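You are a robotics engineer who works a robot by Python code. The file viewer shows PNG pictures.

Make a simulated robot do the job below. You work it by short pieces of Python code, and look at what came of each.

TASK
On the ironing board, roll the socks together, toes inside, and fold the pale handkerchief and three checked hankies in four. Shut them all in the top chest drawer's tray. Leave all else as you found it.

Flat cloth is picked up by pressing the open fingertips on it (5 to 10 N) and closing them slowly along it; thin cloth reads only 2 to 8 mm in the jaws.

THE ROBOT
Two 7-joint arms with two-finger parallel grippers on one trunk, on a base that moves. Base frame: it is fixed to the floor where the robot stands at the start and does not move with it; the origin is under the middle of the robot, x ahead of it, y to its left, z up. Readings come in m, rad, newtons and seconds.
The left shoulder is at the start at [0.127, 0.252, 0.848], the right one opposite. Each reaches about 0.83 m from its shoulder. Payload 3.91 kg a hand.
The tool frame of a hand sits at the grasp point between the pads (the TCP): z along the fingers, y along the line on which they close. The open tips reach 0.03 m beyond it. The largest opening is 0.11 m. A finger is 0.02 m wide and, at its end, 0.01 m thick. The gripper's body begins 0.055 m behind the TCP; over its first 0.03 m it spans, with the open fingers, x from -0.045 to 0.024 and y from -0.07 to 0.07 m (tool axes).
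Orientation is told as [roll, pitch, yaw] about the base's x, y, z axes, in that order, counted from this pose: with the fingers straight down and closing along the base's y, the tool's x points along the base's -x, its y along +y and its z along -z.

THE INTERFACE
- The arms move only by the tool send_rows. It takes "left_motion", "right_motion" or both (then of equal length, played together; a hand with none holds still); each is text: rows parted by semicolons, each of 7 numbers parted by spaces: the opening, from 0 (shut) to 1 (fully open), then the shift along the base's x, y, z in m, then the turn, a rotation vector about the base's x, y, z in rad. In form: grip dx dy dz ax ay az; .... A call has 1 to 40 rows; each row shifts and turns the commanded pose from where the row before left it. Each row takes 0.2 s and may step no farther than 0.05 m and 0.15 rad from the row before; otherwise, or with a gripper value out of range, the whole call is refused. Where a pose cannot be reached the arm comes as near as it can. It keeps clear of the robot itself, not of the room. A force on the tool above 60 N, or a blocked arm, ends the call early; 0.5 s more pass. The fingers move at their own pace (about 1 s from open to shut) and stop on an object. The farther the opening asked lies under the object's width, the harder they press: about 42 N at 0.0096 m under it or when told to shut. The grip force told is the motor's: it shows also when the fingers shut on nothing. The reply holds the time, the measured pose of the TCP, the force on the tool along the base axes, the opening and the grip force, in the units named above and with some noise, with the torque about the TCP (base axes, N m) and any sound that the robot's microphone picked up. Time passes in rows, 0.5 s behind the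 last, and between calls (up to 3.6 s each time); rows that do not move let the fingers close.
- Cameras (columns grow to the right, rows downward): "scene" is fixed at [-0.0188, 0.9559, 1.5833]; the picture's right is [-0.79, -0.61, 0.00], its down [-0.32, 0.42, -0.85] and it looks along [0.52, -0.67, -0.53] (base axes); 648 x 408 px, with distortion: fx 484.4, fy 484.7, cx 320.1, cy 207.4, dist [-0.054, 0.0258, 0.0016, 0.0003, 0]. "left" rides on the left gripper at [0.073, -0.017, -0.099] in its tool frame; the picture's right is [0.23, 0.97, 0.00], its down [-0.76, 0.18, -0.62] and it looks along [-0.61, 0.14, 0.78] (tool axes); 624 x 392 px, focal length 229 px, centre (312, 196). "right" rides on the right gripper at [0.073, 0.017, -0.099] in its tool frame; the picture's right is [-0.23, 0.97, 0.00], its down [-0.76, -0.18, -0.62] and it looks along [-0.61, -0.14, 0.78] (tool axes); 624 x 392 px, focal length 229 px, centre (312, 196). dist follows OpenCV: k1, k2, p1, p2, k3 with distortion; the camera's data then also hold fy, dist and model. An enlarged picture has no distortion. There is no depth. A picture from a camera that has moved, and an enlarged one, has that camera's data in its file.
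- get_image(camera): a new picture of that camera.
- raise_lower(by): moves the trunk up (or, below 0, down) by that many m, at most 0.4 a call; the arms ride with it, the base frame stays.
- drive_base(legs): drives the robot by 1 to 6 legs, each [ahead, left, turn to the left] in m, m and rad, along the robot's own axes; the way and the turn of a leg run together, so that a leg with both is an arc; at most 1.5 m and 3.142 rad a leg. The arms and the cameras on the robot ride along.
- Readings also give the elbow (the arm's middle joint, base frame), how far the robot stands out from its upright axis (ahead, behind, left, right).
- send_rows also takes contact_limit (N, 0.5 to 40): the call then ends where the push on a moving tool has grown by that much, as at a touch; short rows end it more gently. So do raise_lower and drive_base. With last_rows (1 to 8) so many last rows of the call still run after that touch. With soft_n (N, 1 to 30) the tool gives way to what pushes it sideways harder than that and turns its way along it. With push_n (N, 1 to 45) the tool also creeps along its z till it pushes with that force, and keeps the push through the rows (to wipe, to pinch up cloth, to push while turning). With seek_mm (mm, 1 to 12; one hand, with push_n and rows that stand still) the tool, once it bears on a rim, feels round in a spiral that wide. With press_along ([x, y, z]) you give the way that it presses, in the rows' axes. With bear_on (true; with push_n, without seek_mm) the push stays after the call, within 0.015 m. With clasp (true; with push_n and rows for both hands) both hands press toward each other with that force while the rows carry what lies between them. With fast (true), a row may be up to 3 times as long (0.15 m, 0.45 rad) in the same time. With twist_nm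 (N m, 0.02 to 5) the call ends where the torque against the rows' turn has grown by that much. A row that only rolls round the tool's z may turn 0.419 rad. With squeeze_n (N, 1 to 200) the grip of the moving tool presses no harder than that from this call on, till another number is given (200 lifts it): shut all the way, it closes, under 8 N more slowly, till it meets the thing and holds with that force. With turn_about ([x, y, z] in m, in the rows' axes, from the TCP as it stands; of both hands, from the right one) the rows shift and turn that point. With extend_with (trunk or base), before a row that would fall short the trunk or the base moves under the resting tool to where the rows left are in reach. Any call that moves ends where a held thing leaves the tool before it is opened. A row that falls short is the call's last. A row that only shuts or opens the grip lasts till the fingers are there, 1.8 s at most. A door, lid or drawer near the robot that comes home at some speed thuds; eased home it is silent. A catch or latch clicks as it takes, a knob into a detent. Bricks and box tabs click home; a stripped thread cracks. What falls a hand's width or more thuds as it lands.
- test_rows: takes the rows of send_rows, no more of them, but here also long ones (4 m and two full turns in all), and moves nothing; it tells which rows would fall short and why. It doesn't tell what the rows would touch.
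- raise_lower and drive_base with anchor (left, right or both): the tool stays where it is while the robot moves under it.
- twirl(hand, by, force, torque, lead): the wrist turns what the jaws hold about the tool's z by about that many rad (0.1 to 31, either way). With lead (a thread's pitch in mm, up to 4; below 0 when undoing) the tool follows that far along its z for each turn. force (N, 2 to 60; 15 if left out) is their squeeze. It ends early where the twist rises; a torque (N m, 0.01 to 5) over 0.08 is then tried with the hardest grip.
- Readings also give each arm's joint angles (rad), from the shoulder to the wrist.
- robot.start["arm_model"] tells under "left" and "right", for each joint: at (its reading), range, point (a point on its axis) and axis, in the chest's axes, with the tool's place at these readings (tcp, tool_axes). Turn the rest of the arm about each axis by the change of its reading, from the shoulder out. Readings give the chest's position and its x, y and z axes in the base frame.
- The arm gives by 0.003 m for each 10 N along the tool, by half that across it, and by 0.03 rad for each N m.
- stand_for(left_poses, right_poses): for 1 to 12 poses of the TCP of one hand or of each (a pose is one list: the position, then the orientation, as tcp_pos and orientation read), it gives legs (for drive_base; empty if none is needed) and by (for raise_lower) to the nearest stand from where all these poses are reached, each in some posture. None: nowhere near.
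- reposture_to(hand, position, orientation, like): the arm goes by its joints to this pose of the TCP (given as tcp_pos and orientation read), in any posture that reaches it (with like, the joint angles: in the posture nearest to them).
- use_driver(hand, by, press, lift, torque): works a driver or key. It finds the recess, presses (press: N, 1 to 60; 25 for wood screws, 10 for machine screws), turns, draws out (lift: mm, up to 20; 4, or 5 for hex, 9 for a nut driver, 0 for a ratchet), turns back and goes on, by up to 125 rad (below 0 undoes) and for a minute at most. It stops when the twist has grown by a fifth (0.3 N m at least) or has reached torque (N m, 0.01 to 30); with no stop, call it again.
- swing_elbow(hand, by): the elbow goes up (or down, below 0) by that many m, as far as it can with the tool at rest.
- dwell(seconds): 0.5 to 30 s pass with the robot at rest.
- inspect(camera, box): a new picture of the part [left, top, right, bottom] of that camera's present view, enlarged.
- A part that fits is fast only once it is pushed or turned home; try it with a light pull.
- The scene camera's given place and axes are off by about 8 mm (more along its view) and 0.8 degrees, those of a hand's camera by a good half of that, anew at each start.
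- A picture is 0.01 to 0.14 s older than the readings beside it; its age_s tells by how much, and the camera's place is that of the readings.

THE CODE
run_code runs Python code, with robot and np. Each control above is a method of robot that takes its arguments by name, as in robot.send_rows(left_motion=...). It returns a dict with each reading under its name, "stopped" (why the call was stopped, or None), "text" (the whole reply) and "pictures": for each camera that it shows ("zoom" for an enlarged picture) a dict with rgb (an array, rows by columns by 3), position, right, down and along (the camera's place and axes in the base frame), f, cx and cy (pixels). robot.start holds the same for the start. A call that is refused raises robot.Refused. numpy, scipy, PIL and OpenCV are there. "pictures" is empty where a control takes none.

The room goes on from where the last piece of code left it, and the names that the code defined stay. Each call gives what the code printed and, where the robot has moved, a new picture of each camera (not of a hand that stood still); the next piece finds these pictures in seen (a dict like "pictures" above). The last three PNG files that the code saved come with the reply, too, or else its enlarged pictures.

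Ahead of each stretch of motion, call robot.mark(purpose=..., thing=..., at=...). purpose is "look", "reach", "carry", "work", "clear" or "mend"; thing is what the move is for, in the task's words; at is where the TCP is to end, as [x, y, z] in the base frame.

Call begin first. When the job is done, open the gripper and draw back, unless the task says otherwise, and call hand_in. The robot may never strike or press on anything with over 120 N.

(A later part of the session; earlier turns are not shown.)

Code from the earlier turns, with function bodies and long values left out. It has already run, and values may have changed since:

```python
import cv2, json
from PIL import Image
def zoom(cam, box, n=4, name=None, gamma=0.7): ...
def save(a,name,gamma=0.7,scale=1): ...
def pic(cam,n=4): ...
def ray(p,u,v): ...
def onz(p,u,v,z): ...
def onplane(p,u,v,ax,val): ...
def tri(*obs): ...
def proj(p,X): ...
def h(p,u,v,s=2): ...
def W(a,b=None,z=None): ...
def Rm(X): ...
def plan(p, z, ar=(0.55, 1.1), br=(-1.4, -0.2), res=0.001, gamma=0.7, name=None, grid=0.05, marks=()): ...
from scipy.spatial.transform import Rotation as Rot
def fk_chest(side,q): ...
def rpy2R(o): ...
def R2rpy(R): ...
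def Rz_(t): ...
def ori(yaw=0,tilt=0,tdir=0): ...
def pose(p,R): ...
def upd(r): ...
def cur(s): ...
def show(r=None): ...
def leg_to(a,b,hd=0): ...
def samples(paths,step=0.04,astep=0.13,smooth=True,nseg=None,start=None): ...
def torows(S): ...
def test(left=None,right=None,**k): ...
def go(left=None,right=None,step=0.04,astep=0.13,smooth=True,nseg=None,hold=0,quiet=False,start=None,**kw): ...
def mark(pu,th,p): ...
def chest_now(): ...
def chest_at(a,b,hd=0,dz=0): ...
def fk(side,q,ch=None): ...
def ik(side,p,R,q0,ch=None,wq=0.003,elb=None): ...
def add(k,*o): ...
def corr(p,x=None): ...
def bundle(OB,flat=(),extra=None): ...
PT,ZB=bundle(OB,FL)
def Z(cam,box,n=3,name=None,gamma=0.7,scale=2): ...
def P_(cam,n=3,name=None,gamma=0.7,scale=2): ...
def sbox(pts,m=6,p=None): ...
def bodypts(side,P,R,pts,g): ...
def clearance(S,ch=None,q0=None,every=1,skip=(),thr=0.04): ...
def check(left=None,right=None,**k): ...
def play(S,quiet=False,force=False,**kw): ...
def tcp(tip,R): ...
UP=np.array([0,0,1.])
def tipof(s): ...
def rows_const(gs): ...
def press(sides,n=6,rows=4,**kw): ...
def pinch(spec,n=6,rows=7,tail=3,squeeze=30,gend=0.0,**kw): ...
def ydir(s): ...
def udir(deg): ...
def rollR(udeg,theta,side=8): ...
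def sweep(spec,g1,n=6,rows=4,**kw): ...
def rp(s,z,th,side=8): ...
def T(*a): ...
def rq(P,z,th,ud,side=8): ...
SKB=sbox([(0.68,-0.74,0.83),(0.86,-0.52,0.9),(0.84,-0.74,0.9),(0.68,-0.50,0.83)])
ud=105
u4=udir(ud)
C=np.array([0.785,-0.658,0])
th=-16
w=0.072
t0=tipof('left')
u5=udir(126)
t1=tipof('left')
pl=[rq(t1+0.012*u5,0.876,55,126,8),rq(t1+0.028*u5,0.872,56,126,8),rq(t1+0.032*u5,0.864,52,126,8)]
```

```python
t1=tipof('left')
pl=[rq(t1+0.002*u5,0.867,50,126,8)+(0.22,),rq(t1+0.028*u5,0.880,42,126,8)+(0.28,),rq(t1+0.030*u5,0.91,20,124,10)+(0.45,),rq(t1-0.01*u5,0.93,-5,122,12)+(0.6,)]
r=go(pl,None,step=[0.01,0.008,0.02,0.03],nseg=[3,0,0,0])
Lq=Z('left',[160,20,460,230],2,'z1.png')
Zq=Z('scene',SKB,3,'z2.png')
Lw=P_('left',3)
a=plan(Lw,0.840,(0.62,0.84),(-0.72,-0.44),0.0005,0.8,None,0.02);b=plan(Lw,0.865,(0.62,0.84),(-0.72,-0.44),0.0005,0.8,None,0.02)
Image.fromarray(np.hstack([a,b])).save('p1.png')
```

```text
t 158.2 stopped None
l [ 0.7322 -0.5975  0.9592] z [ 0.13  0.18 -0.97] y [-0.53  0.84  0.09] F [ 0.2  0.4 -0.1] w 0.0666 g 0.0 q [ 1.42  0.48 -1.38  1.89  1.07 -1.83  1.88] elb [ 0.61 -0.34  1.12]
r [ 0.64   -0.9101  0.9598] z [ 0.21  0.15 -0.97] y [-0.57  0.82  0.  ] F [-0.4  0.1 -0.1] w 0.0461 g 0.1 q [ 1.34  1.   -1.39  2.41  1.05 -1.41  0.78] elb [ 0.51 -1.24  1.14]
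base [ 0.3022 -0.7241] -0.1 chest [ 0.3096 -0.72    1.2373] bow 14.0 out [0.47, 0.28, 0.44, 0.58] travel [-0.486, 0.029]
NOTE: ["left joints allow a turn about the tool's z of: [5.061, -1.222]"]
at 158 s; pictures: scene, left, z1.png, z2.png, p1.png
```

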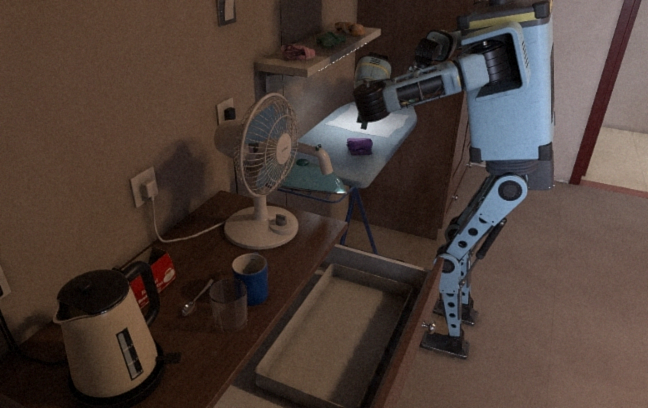

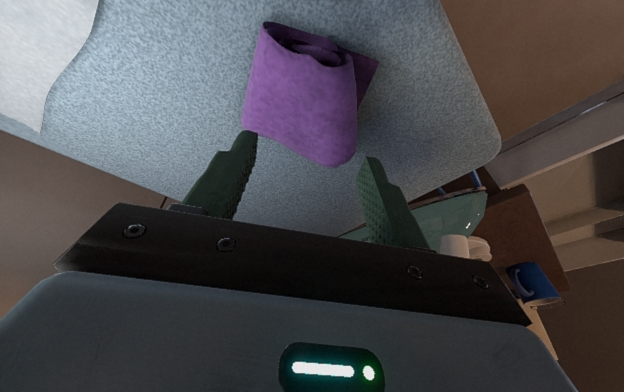

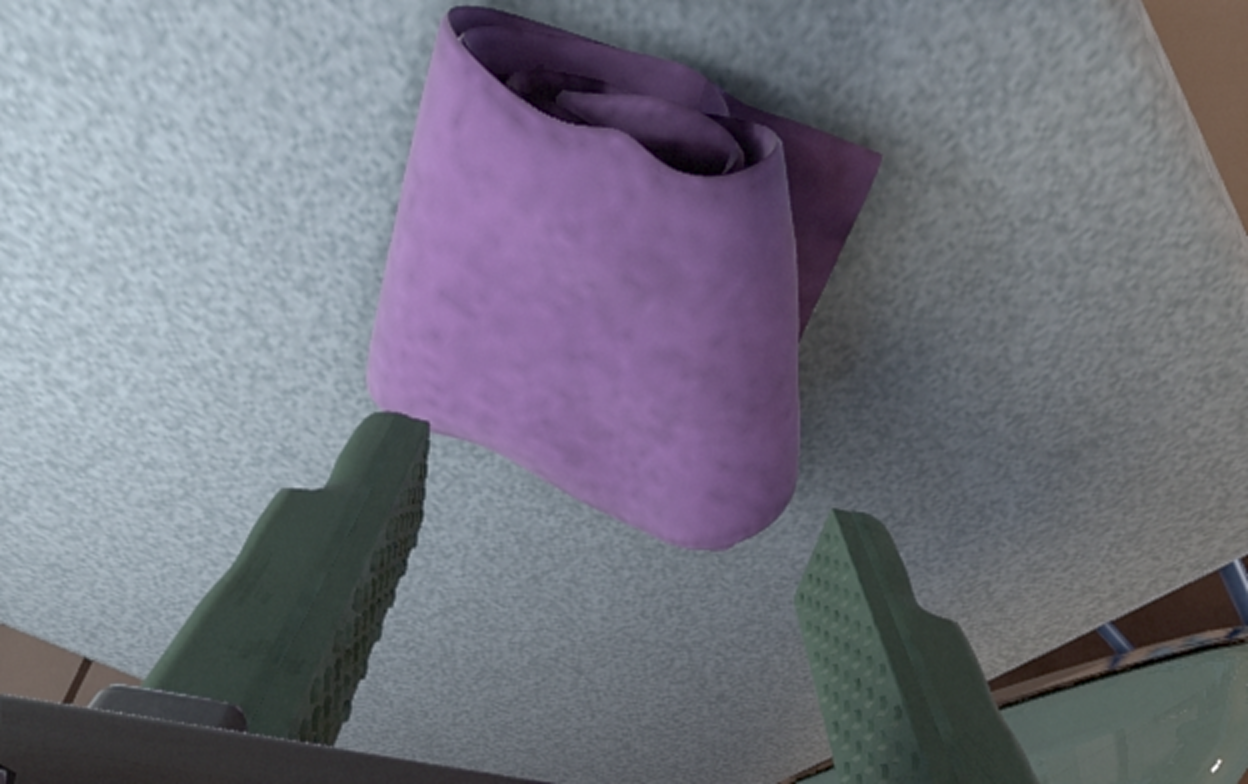

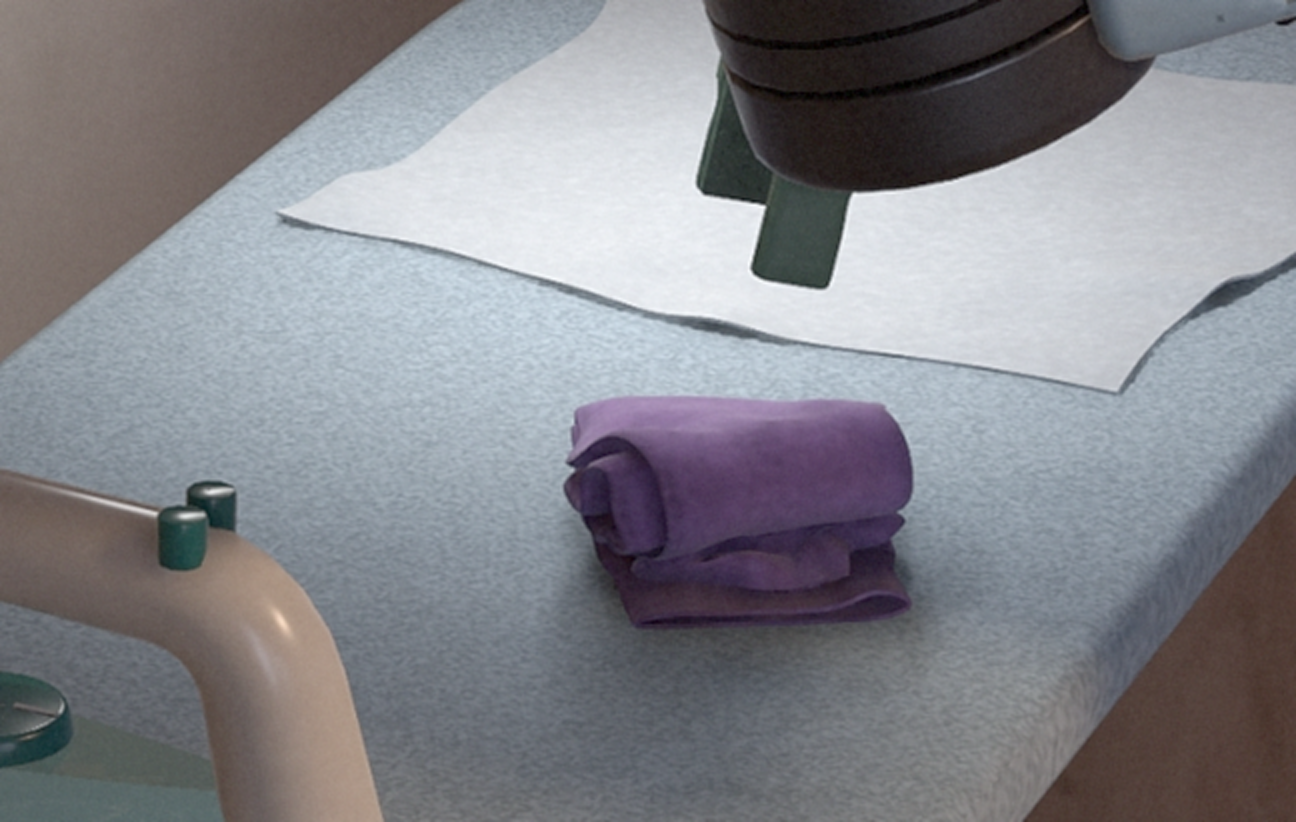

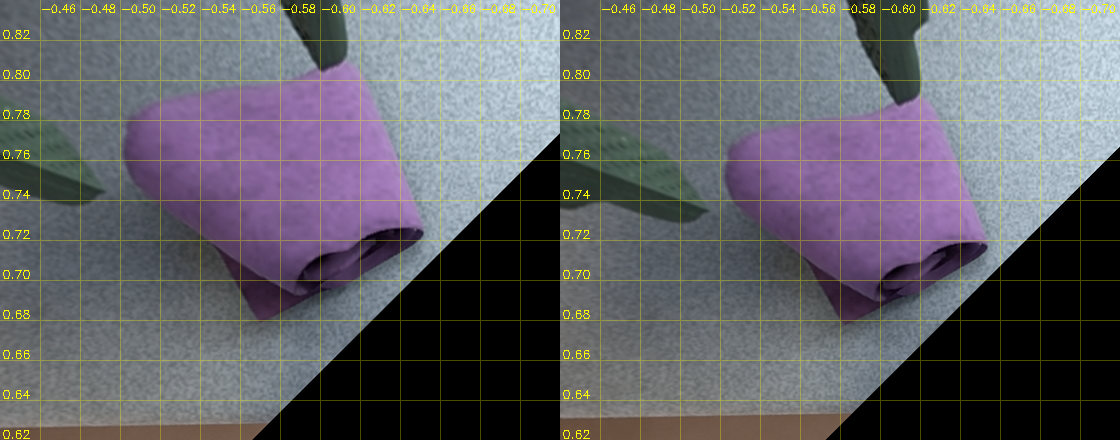

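```python
Lq2=Z('left',[255,10,385,90],8,'z1.png',0.45)
Zq2=Z('scene',sbox([(0.67,-0.65,0.83),(0.80,-0.52,0.89),(0.80,-0.65,0.89),(0.67,-0.52,0.83)],2),8,'z2.png',0.5)
for n,(a,b) in dict(rearN=((450,18),(884,406)),cuffN=((881,155),(908,603)),frontN=((783,145),(912,490)),rearF=((370,385),(580,408)),topF=((700,548),(615,436))).items():
    X,e=T(h(Lq,*a),h(Zq,*b));print(n,X,e)
```

```text
rearN [ 0.7162 -0.6528  0.8589] [0.0029, 0.0029]
cuffN [ 0.6774 -0.5703  0.8402] [0.0016, 0.0016]
frontN [ 0.6877 -0.596   0.8614] [0.0025, 0.0025]
rearF [ 0.7935 -0.6219  0.8553] [0.001, 0.001]
topF [ 0.7553 -0.546   0.885 ] [0.0024, 0.0024]
at 158 s; pictures: z1.png, z2.png
```

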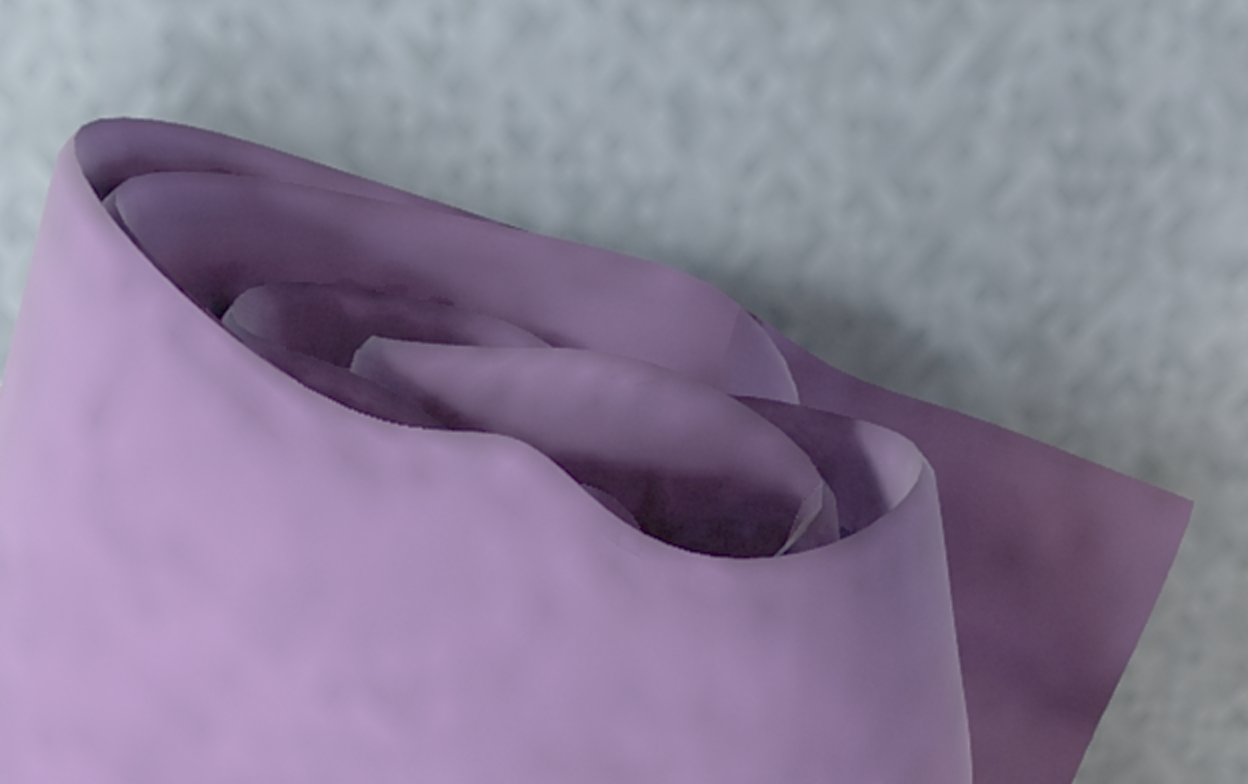

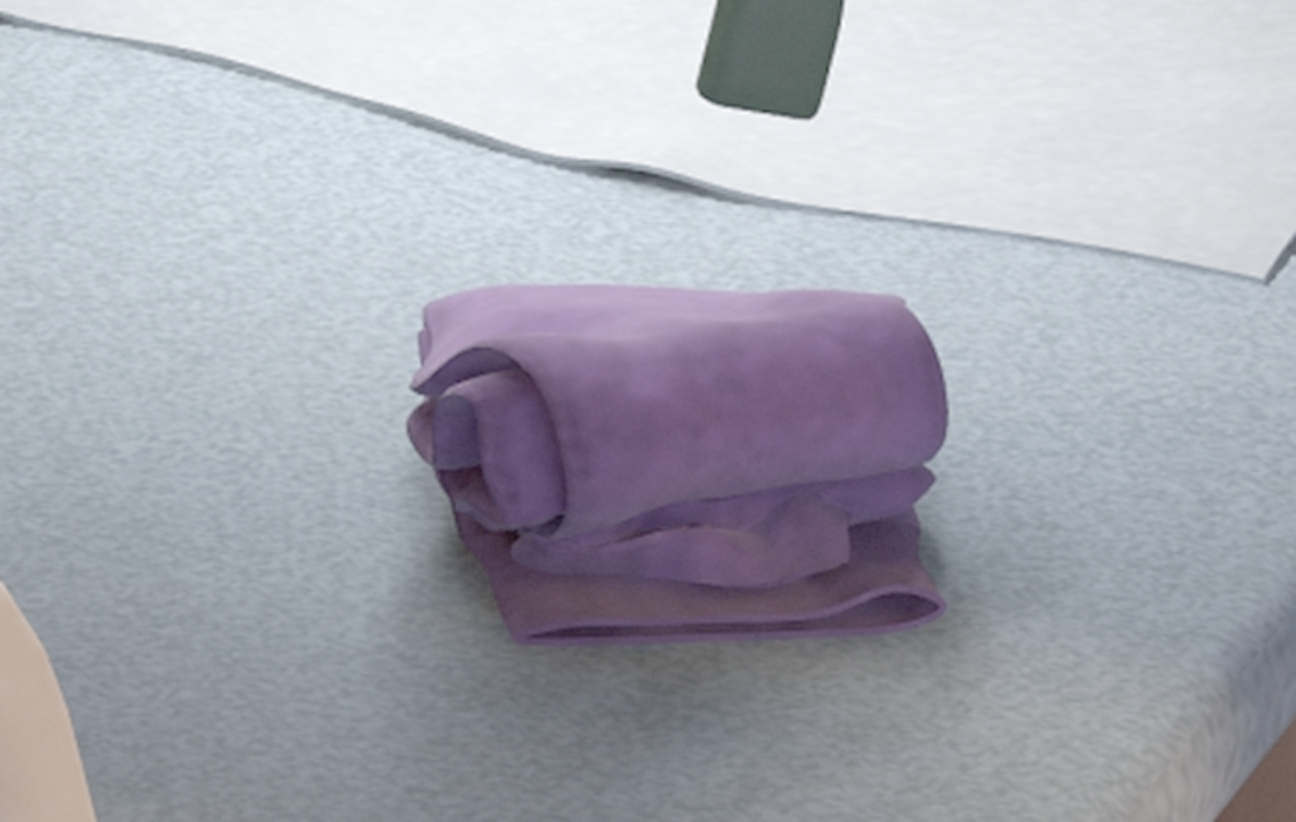

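```python
ZH=0.837
def unit(v): v=np.array(v,float);return v/np.linalg.norm(v)
def corner_grasp(side,P,diag_deg,tilt=28,d_in=0.040,w=0.034):
    """P corner, diag_deg: direction from the corner into the cloth. returns R, tip centre (xy), inward dir"""
    din=udir(diag_deg)
    yaw=(diag_deg-90+90)%180-90      # y along the diagonal, camera on the near side
    R=ori(yaw,tilt,yaw)
    tip=np.array([P[0],P[1],0])+din*(d_in-w/2)+udir(yaw)*(0.01*np.cos(np.radians(tilt))-0.003)
    return R,tip,din,yaw
FL_,FR_,NL_,NR_=[PT[k].copy() for k in ('hk_fl','hk_fr','hk_nl','hk_nr')]
RgL,tL,dL,yL=corner_grasp('left',FL_,223);RgR,tR,dR,yR=corner_grasp('right',FR_,135)
print(yL,yR,tL,tR)
zt=ZH+0.0047+0.002
pl=[(tcp(tL+[-0.10,0.02,zt+0.065],RgL),RgL,0.33),(tcp(tL+[-0.02,0,zt+0.02],RgL),RgL,0.31),(tcp(tL+[0,0,zt+0.004],RgL),RgL,0.31)]
pr=[(tcp(tR+[-0.10,-0.0,zt+0.065],RgR),RgR,0.33),(tcp(tR+[-0.02,0,zt+0.02],RgR),RgR,0.31),(tcp(tR+[0,0,zt+0.004],RgR),RgR,0.31)]
fl=[(tcp(tL+[-x,0,zt+z],RgL),) for x,z in ((0.06,0.04),(0.15,0.09),(0.22,0.01))]
fr=[(tcp(tR+[-x,0,zt+z],RgR),) for x,z in ((0.06,0.04),(0.15,0.09),(0.22,0.01))]
check(pl+fl,pr+fr)
```

```text
-47 45 [ 0.935  -0.7805  0.    ] [ 0.928  -1.0065  0.    ]
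TEST 23 rows: every row is in reach
left ik err 0.0001 q [ 1.32  0.29 -1.61  1.84  0.72 -1.18  0.82] elb [ 0.62 -0.4   1.08]
right ik err 0.0000 q [ 1.12  1.28 -1.4   2.1   1.08 -0.76  0.12] elb [ 0.43 -1.28  1.16]
hands (0.129, 'body', 'body', 14)
near: {('left', 'shelf'): (0.012, 'wrist', 14), ('right', 'ward'): (0.028, 'elbow', 20), ('right', 'shelf'): (0.016, 'wrist', 14)}
at 158 s; pictures: scene
```

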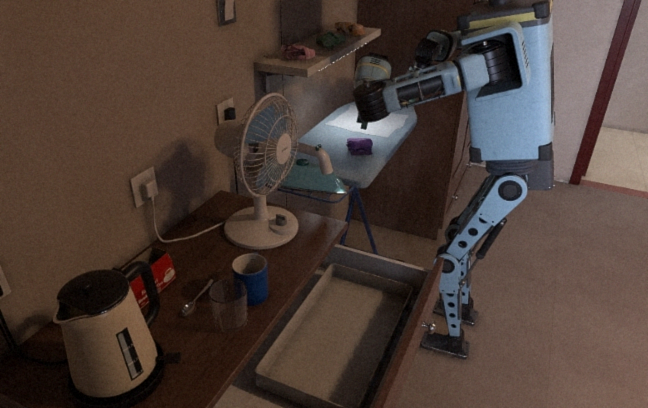

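```python
RgL,tL,dL,yL=corner_grasp('left',FL_,223,33);RgR,tR,dR,yR=corner_grasp('right',FR_,135,33)
zt=ZH+0.0055+0.002
pl=[(tcp(tL+[-0.11,0.03,zt+0.055],RgL),RgL,0.33),(tcp(tL+[-0.012,0,zt+0.016],RgL),RgL,0.31)]
pr=[(tcp(tR+[-0.11,0.01,zt+0.055],RgR),RgR,0.33),(tcp(tR+[-0.012,0,zt+0.016],RgR),RgR,0.31)]
ARC=((0.05,0.025),(0.10,0.06),(0.15,0.085),(0.20,0.05),(0.225,0.012))
fl=[(tcp(tL+[-x,0,zt+z],RgL),) for x,z in ARC]
fr=[(tcp(tR+[-x,0,zt+z],RgR),) for x,z in ARC]
mark('reach','pale handkerchief',tcp(tL+[0,0,zt],RgL))
if check(pl+fl,pr+fr):
    r=go(pl,pr,step=[0.04,0.025])
def overlay(p,pts,name,gamma=0.7,scale=2):
    a=np.clip((np.asarray(p['rgb'],float)/255)**gamma*255,0,255).astype(np.uint8)
    a=cv2.resize(a,None,fx=scale,fy=scale,interpolation=cv2.INTER_CUBIC)
    for i,X in enumerate(pts):
        u_,v_=(proj(p,W(np.array(X,float)))+0.5)*scale-0.5
        cv2.drawMarker(a,(int(round(u_)),int(round(v_))),(255,0,0),cv2.MARKER_CROSS,14,1);cv2.putText(a,str(i),(int(u_)+5,int(v_)-5),0,0.5,(255,0,0),1)
    Image.fromarray(a).save(name)
Lq=Z('left',[190,60,430,240],2);overlay(Lq,[FL_],'z1.png',1)
Rq=Z('right',[190,60,430,240],2);overlay(Rq,[FR_],'z2.png',1)
```

```text
TEST 24 rows: every row is in reach
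left ik err 0.0001 q [ 1.31  0.33 -1.64  1.9   0.6  -1.12  0.89] elb [ 0.61 -0.39  1.07]
right ik err 0.0000 q [ 1.08  1.33 -1.4   2.12  1.05 -0.63  0.12] elb [ 0.41 -1.29  1.16]
hands (0.142, 'body', 'body', 24)
near: {('left', 'shelf'): (0.028, 'wrist', 14), ('right', 'ward'): (0.027, 'elbow', 20), ('right', 'shelf'): (0.033, 'wrist', 14)}
t 162.1 stopped None
l [ 0.9115 -0.7681  0.885 ] z [ 0.37 -0.41 -0.84] y [ 0.74  0.68 -0.  ] F [-0.1  0.5 -0.3] w 0.0333 g 0.1 q [ 1.46  0.08 -1.57  0.99  1.21 -0.78  0.15] elb [ 0.64 -0.47  1.12]
r [ 0.9042 -1.0184  0.8861] z [ 0.38  0.38 -0.84] y [-0.71  0.71 -0.  ] F [-0.  -0.1  0. ] w 0.0342 g 0.0 q [ 1.3   0.82 -1.3   1.29  1.51 -0.83 -0.45] elb [ 0.55 -1.19  1.12]
base [ 0.3022 -0.7241] -0.1 chest [ 0.3092 -0.7195  1.2379] bow 13.9 out [0.64, 0.28, 0.32, 0.55] travel [-0.486, 0.029]
NOTE: ["left joints allow a turn about the tool's z of: [3.142, -3.316]", "right joints allow a turn about the tool's z of: [3.491, -2.443]"]
at 162 s; pictures: scene, right, left, z1.png, z2.png
```

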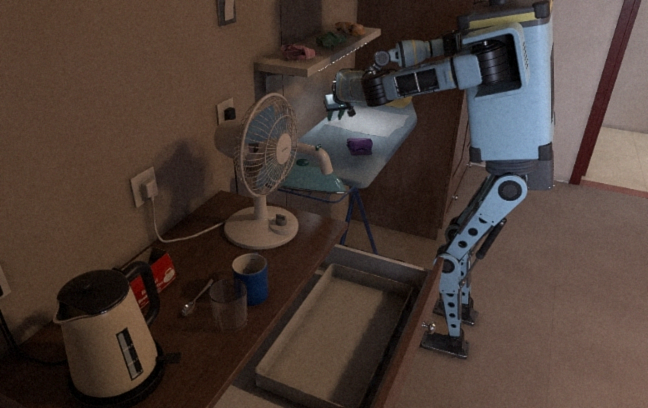

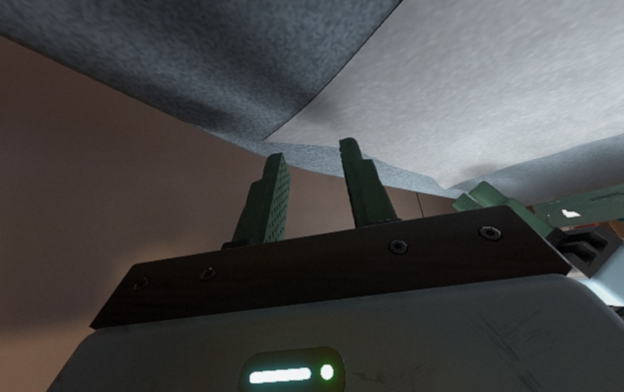

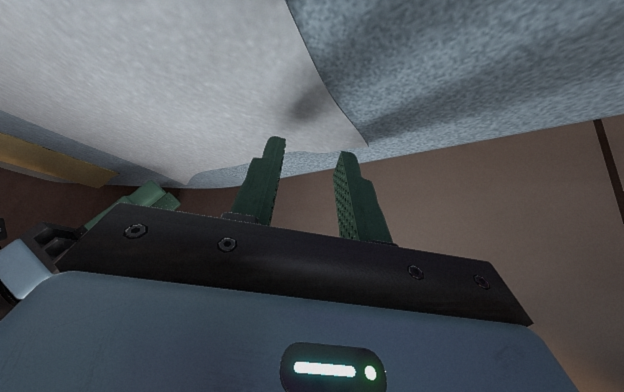

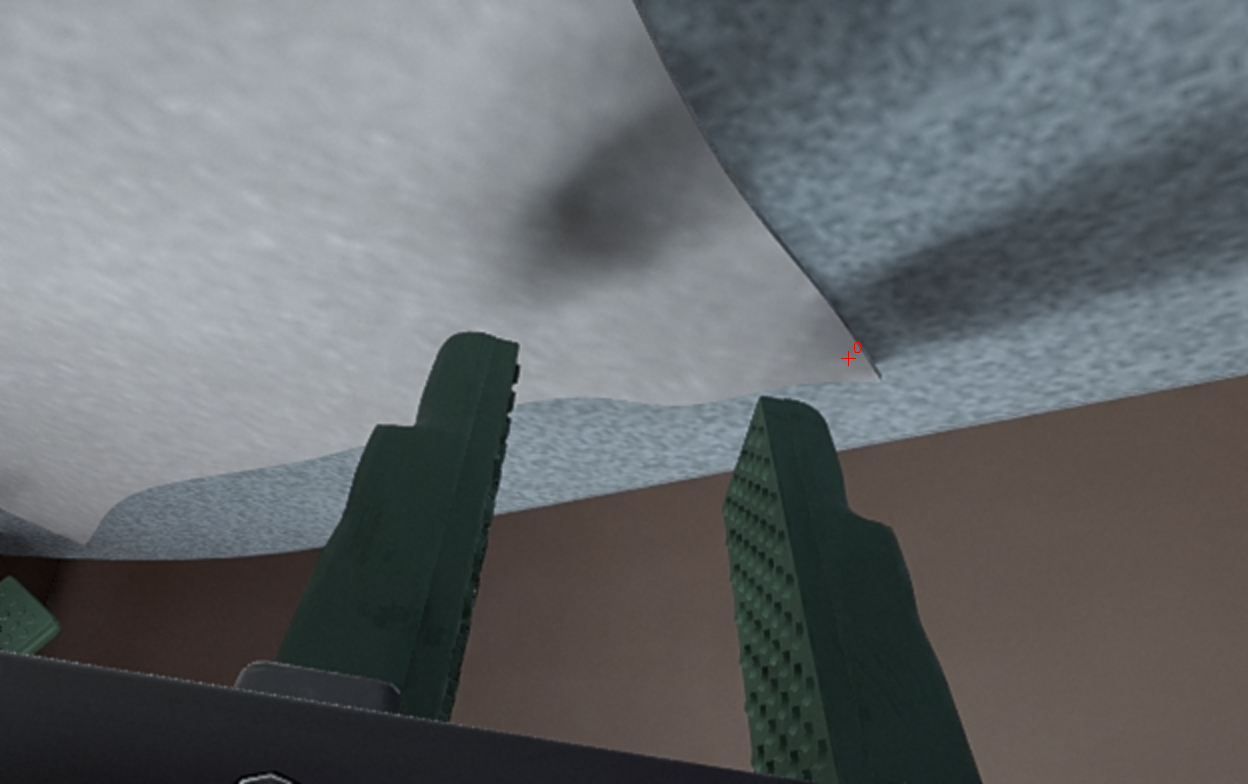

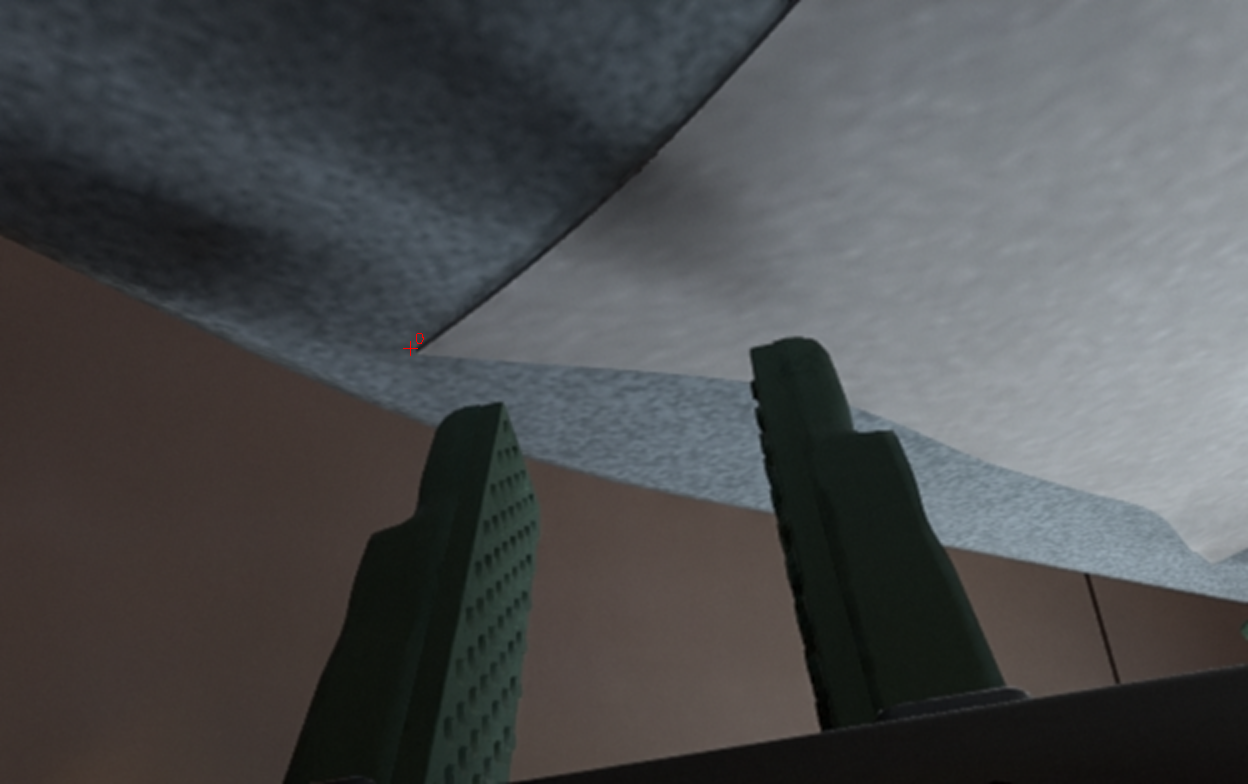

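```python
tL=tL-0.003*dL
r=go([(tcp(tL+[0,0,zt+0.0005],RgL),)],[(tcp(tR+[0,0,zt+0.0005],RgR),)],step=0.008,quiet=True)
press(['left','right'],6,5)
Lq0=Z('left',[230,80,400,220],2,'z3.png',1)
pinch({'left':0.014*dL,'right':0.014*dR},rows=6,tail=3,squeeze=30)
Lq=Z('left',[230,80,400,220],2,'z1.png',1);Rq=Z('right',[230,80,400,220],2,'z2.png',0.8)
```

```text
t 164.2 stopped None
l [ 0.9255 -0.766   0.869 ] z [ 0.37 -0.41 -0.83] y [0.74 0.68 0.  ] F [-0.3  1.2  6.7] w 0.0336 g 0.5 q [ 1.43  0.03 -1.54  0.84  1.26 -0.74  0.02] elb [ 0.64 -0.49  1.11]
r [ 0.9157 -1.0182  0.8684] z [ 0.39  0.38 -0.84] y [-0.71  0.71 -0.  ] F [ 0.3 -0.5  7. ] w 0.0339 g 0.0 q [ 1.27  0.76 -1.28  1.18  1.54 -0.81 -0.53] elb [ 0.56 -1.18  1.11]
base [ 0.3022 -0.7241] -0.1 chest [ 0.3077 -0.7192  1.2378] bow 13.8 out [0.66, 0.28, 0.31, 0.53] travel [-0.486, 0.029]
NOTE: ["left joints allow a turn about the tool's z of: [2.967, -3.142]", "right joints allow a turn about the tool's z of: [3.491, -2.443]"]
{'left': array([ 0.9367, -0.7782,  0.844 ]), 'right': array([ 0.9274, -1.0067,  0.8433])}
t 166.4 stopped None
l [ 0.9161 -0.7747  0.8689] z [ 0.38 -0.4  -0.83] y [0.73 0.68 0.  ] F [1.8 1.2 5.6] w 0.0022 g 25.8 q [ 1.43  0.03 -1.56  0.9   1.2  -0.75  0.11] elb [ 0.64 -0.49  1.11]
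r [ 0.9067 -1.0095  0.8687] z [ 0.39  0.38 -0.84] y [-0.71  0.71 -0.01] F [ 0.8 -1.1  5.3] w 0.0 g 16.8 q [ 1.26  0.78 -1.29  1.24  1.5  -0.8  -0.46] elb [ 0.55 -1.19  1.11]
base [ 0.3022 -0.7241] -0.1 chest [ 0.3083 -0.7193  1.2378] bow 13.9 out [0.65, 0.28, 0.31, 0.54] travel [-0.486, 0.029]
NOTE: ["left joints allow a turn about the tool's z of: [3.142, -3.316]", "right joints allow a turn about the tool's z of: [3.491, -2.443]"]
{'left': array([ 0.9274, -0.7868,  0.8439]), 'right': array([ 0.9185, -0.998 ,  0.8436])}
at 166 s; pictures: scene, right, left, z3.png, z1.png, z2.png
```

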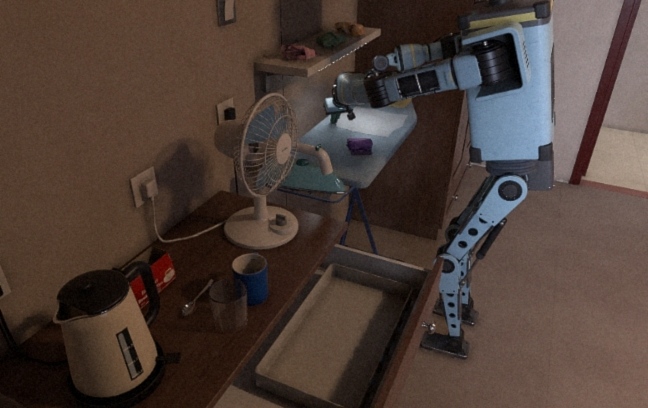

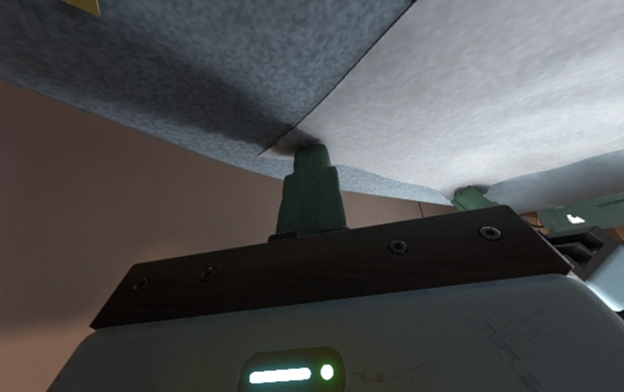

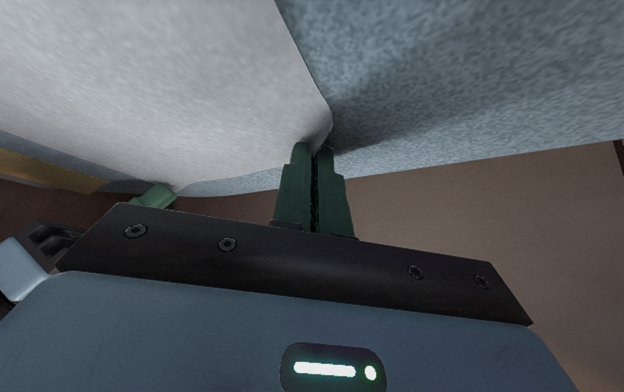

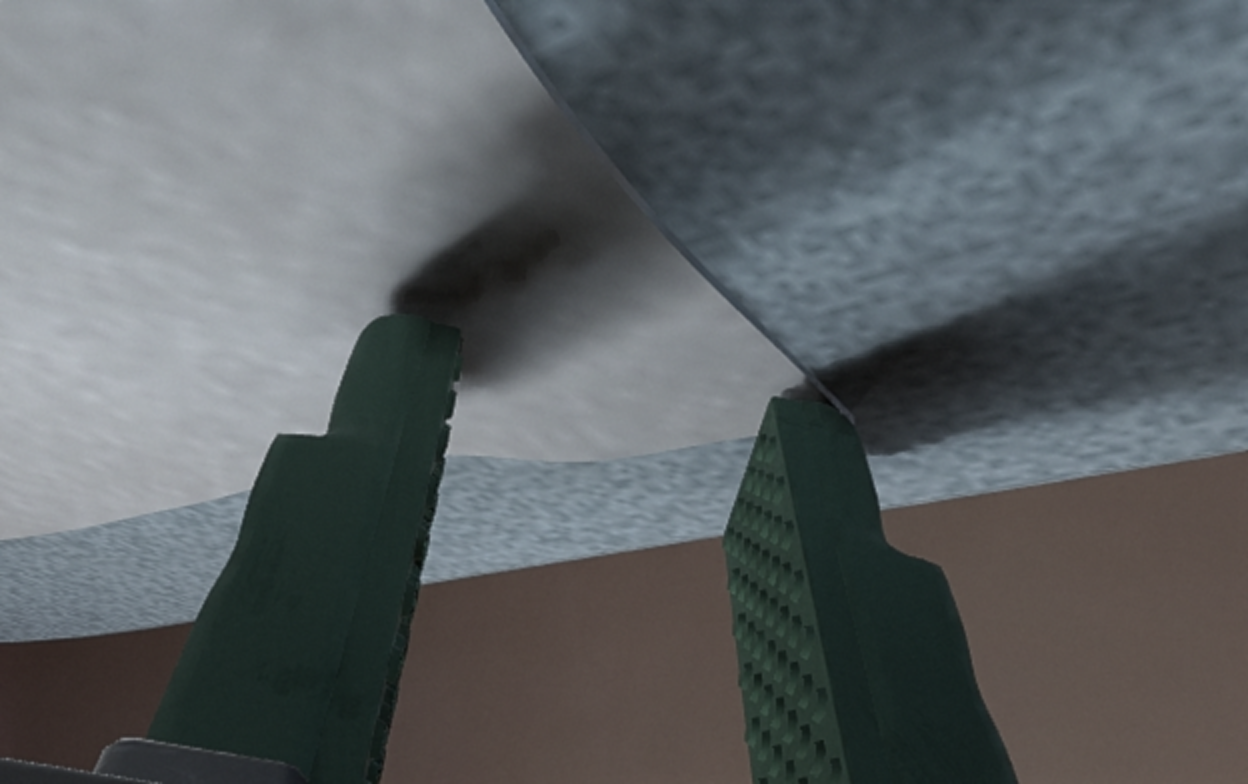

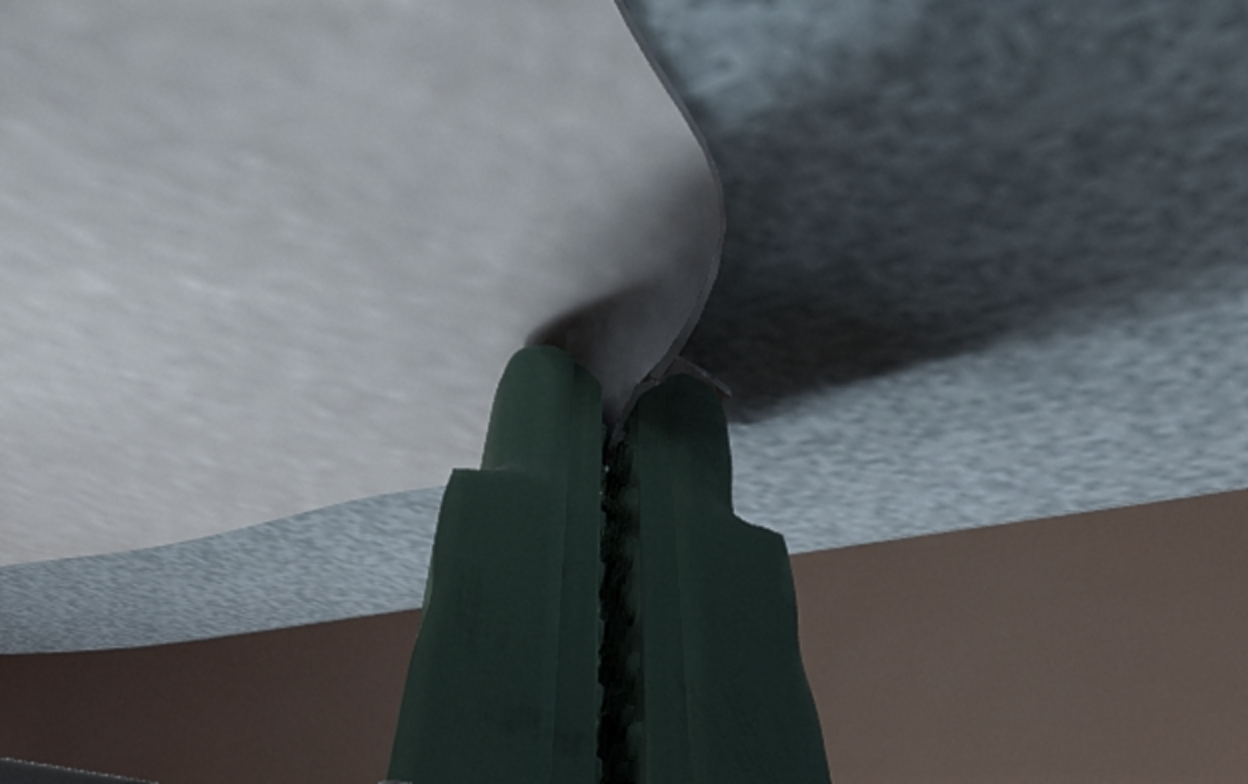

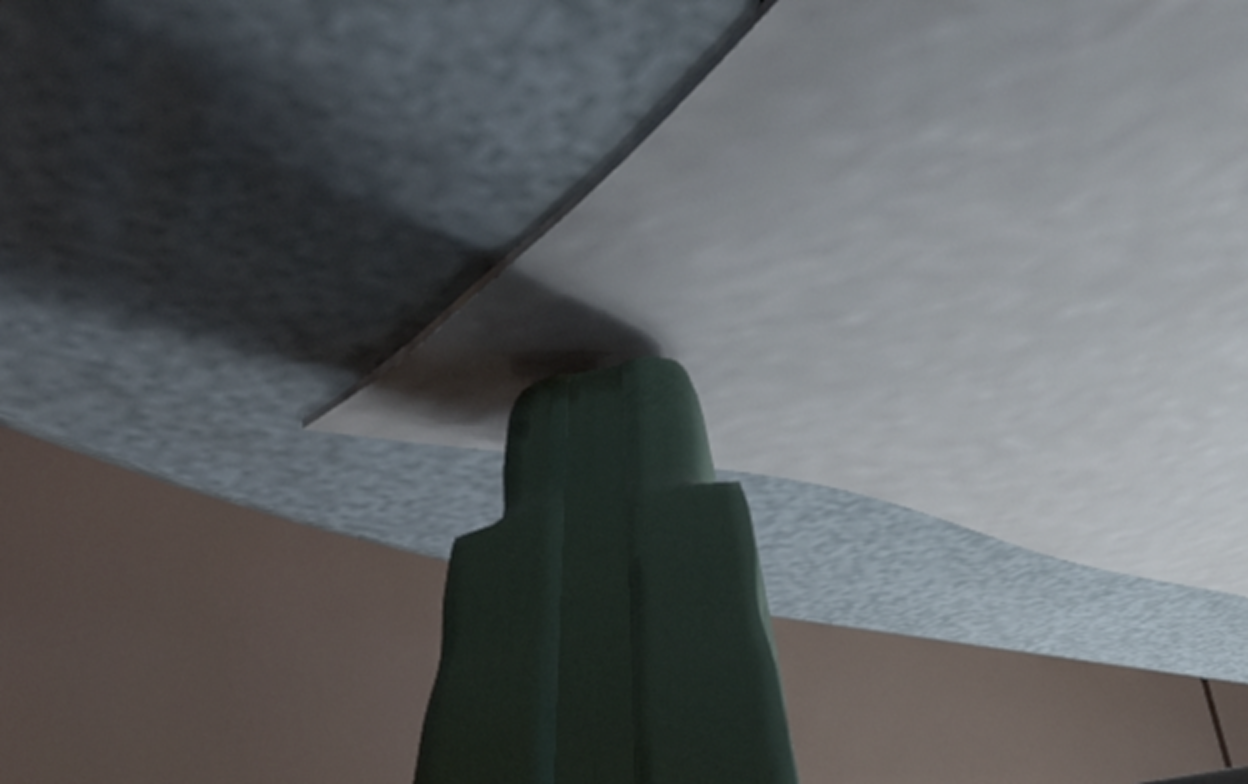

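```python
RgR=ori(2,28,2);ztR=ZH+0.0047+0.002
tR=np.array([0.928,-0.997,0])
p,R=cur('right')
mark('mend','pale handkerchief',tcp(tR+[0,0,ztR],RgR))
pr=[(p+[0,0,0.008],R,0.1),(tcp(tR+[0,0,ztR+0.008],RgR),RgR,0.38),(tcp(tR+[0,0,ztR],RgR),)]
if check(None,pr,step=0.008):
    r=go(None,pr,step=0.008,quiet=True)
    press(['right'],7,5)
    Rq0=Z('right',[230,80,400,220],2,'z3.png',0.8)
    pinch({'right':0.016*udir(92)},n=7,rows=7,tail=3,squeeze=30)
    Rq=Z('right',[230,80,400,220],2,'z2.png',0.8)
```

```text
TEST 8 rows: every row is in reach
right ik err 0.0000 q [ 1.27  0.7  -1.29  1.37  0.86 -1.02  0.73] elb [ 0.57 -1.16  1.1 ]
left ik err 0.0000 q [ 1.43  0.03 -1.56  0.9   1.2  -0.75  0.11] elb [ 0.64 -0.49  1.11]
hands (0.106, 'body', 'body', 8)
near: {('right', 'shelf'): (0.034, 'wrist', 6), ('left', 'shelf'): (0.03, 'fore', 0)}
t 169.5 stopped None
l [ 0.916  -0.7748  0.8689] z [ 0.38 -0.4  -0.83] y [0.73 0.68 0.  ] F [1.8 1.2 5.6] w 0.0022 g 25.6 q [ 1.43  0.03 -1.56  0.89  1.2  -0.75  0.1 ] elb [ 0.64 -0.49  1.11]
r [ 0.9127 -0.9956  0.8689] z [ 0.47  0.02 -0.88] y [-0.03  1.    0.  ] F [-1.5  0.5  6.1] w 0.0419 g 0.1 q [ 1.3   0.7  -1.35  1.37  0.88 -1.    0.76] elb [ 0.57 -1.16  1.1 ]
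base [ 0.3022 -0.7241] -0.1 chest [ 0.3079 -0.7192  1.238 ] bow 13.8 out [0.65, 0.28, 0.31, 0.52] travel [-0.486, 0.028]
NOTE: ["right joints allow a turn about the tool's z of: [3.316, -4.189]"]
{'right': array([ 0.9268, -0.9952,  0.8424])}
t 172.1 stopped None
l [ 0.9157 -0.7753  0.8689] z [ 0.38 -0.4  -0.83] y [0.73 0.68 0.  ] F [1.6 0.  4.3] w 0.0022 g 25.9 q [ 1.43  0.03 -1.56  0.89  1.21 -0.75  0.1 ] elb [ 0.64 -0.49  1.11]
r [ 0.9127 -0.9808  0.869 ] z [ 0.47  0.02 -0.88] y [-0.04  1.   -0.  ] F [-1.5 -1.   7. ] w 0.0026 g 25.7 q [ 1.3   0.67 -1.35  1.38  0.85 -1.02  0.79] elb [ 0.58 -1.16  1.1 ]
base [ 0.3022 -0.7241] -0.1 chest [ 0.3079 -0.7194  1.238 ] bow 13.8 out [0.64, 0.28, 0.31, 0.51] travel [-0.486, 0.028]
NOTE: ["right joints allow a turn about the tool's z of: [3.316, -4.189]"]
{'right': array([ 0.9268, -0.9803,  0.8426])}
at 172 s; pictures: scene, right, z3.png, z2.png
```

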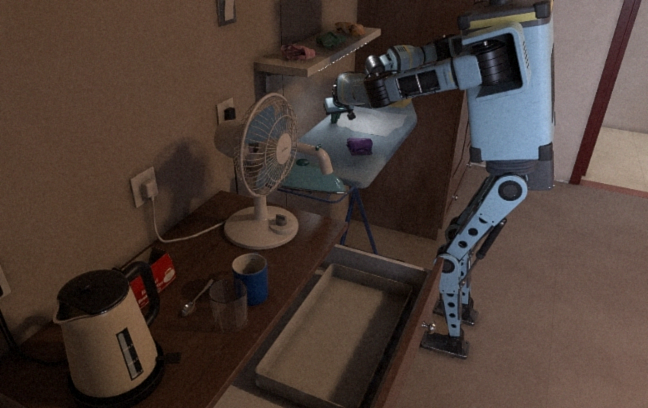

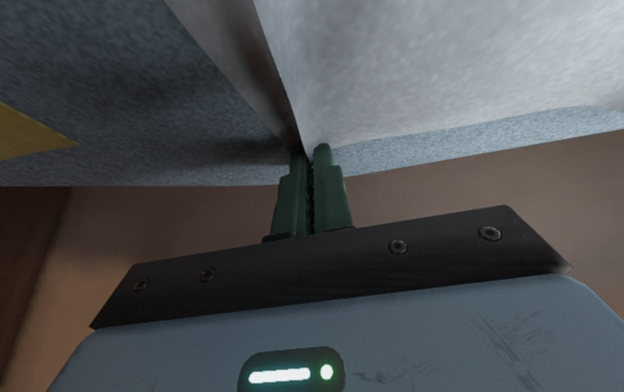

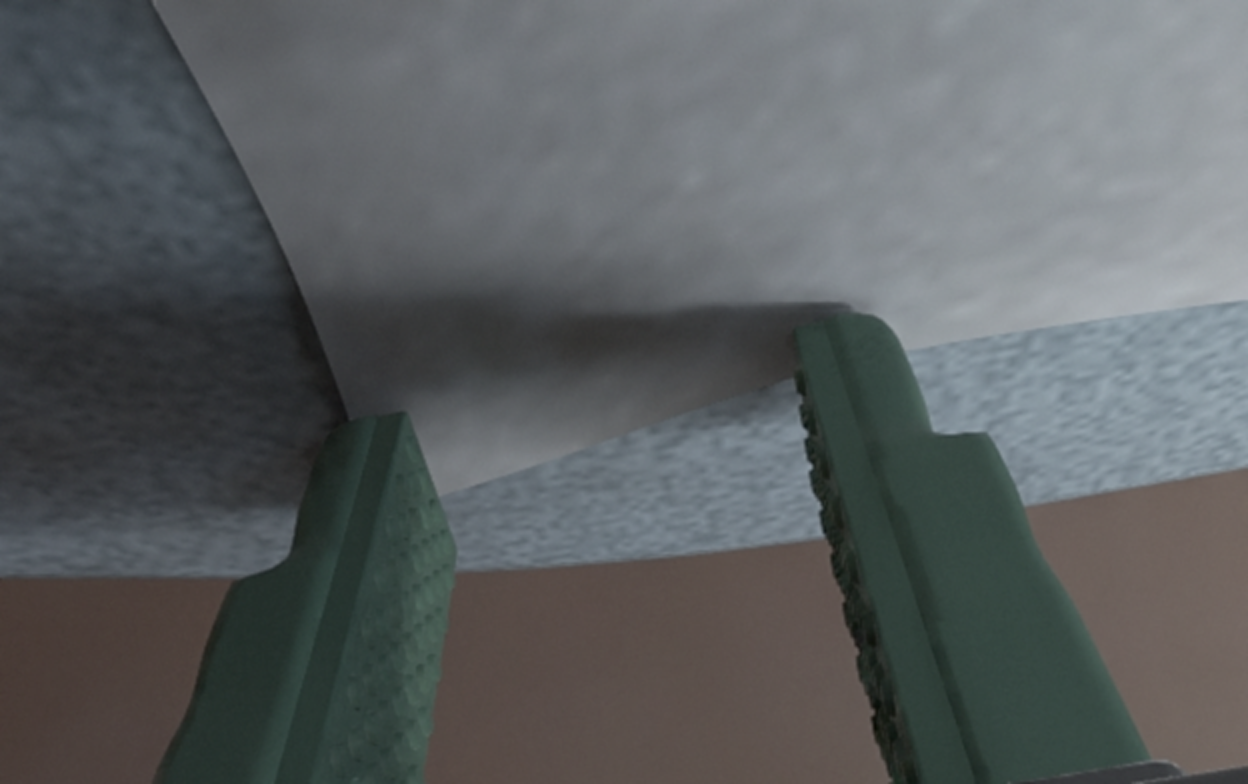

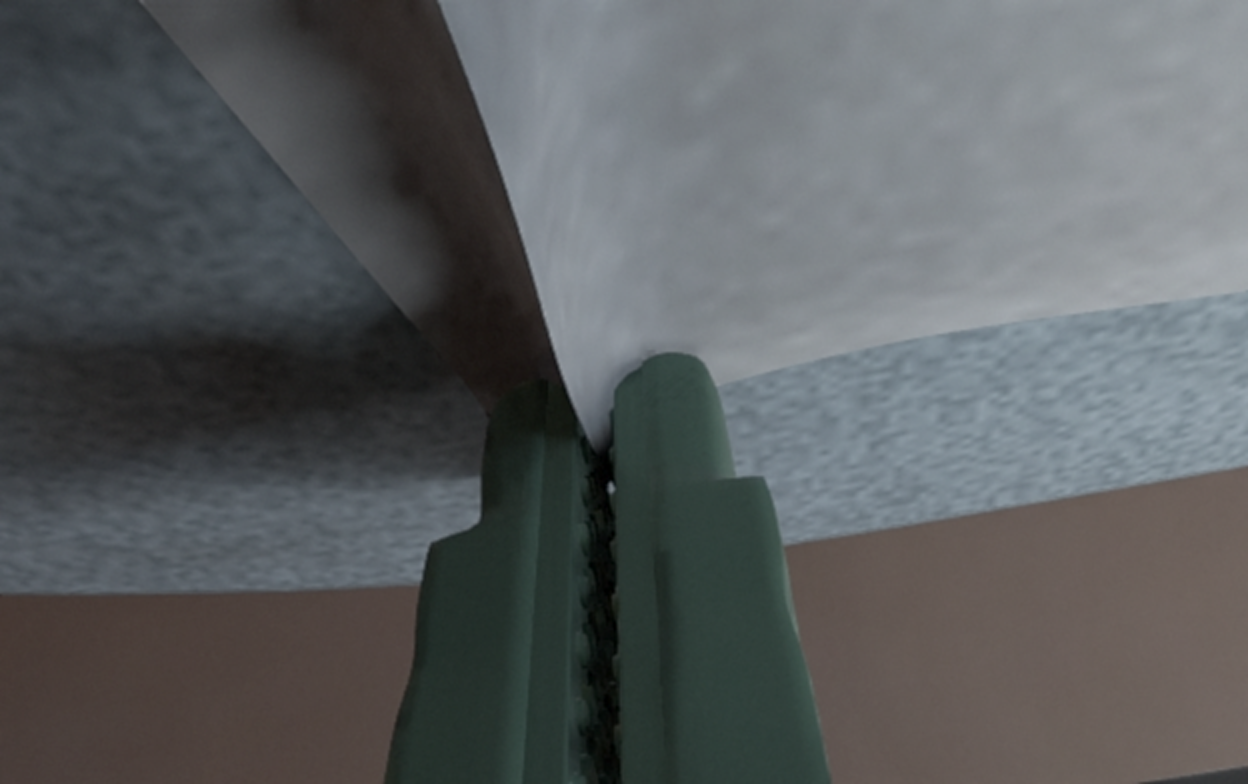

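```python
def rotb(R,deg,dirdeg=180):
    """lean the hand's body further toward room direction dirdeg"""
    return Rot.from_rotvec(W(np.cross(UP,udir(dirdeg)))*np.radians(deg)).as_matrix()@R
sL,sR=tipof('left'),tipof('right');RL0=cur('left')[1];RR0=cur('right')[1]
eL=np.array([0.698,-0.771,0.852]);eR=np.array([0.688,-0.966,0.852])
def arc(s,e,R0,prof):
    o=[]
    for f,z,ang in prof:
        P=s+(e-s)*f;P[2]=s[2]+z;R=rotb(R0,ang);o.append((tcp(P,R),R))
    return o
PROF=((0.06,0.010,0),(0.22,0.030,0),(0.45,0.065,6),(0.68,0.085,16),(0.88,0.055,25),(0.97,0.028,28))
pl=arc(sL,eL,RL0,PROF);pr=arc(sR,eR,RR0,PROF)
mark('work','pale handkerchief',tcp(eL,rotb(RL0,28)))
if check(pl,pr,step=0.015):
    r=go(pl,pr,step=0.015)
HB=sbox([(0.62,-1.06,0.83),(0.9,-0.72,0.9),(0.9,-1.06,0.9),(0.62,-0.70,0.83)])
Zq=Z('scene',HB,3,'z1.png',1);Lq=P_('left',2,'z2.png',1);Rq=P_('right',2,'z3.png',1)
```

```text
TEST 23 rows: every row is in reach
left ik err 0.0000 q [ 1.19  0.35 -1.79  2.03 -0.12 -1.27  1.04] elb [ 0.59 -0.38  1.04]
right ik err 0.0000 q [ 0.82  1.09 -1.48  2.35 -0.34 -1.25  1.61] elb [ 0.43 -1.25  1.08]
hands (0.089, 'body', 'body', 0)
near: {('left', 'shelf'): (0.03, 'fore', 0)}
t 177.2 stopped None
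l [ 0.6821 -0.7604  0.8866] z [ 0.72 -0.41 -0.57] y [0.65 0.68 0.34] F [-0.3 -2.8 -0.2] w 0.0022 g 26.2 q [ 1.23  0.34 -1.82  2.03 -0.1  -1.27  1.08] elb [ 0.59 -0.38  1.05]
r [ 0.6692 -0.9661  0.8846] z [ 0.83  0.03 -0.56] y [-0.04  1.   -0.01] F [0.1 3.2 0.4] w 0.0026 g 26.1 q [ 0.82  1.1  -1.49  2.35 -0.35 -1.24  1.62] elb [ 0.43 -1.25  1.08]
base [ 0.3022 -0.7241] -0.1 chest [ 0.3089 -0.7193  1.2379] bow 13.9 out [0.41, 0.28, 0.4, 0.6] travel [-0.486, 0.028]
NOTE: ["left joints allow a turn about the tool's z of: [5.061, -3.142]", "right joints allow a turn about the tool's z of: [3.142, -5.061]"]
at 177 s; pictures: scene, right, left, z1.png, z2.png, z3.png
```

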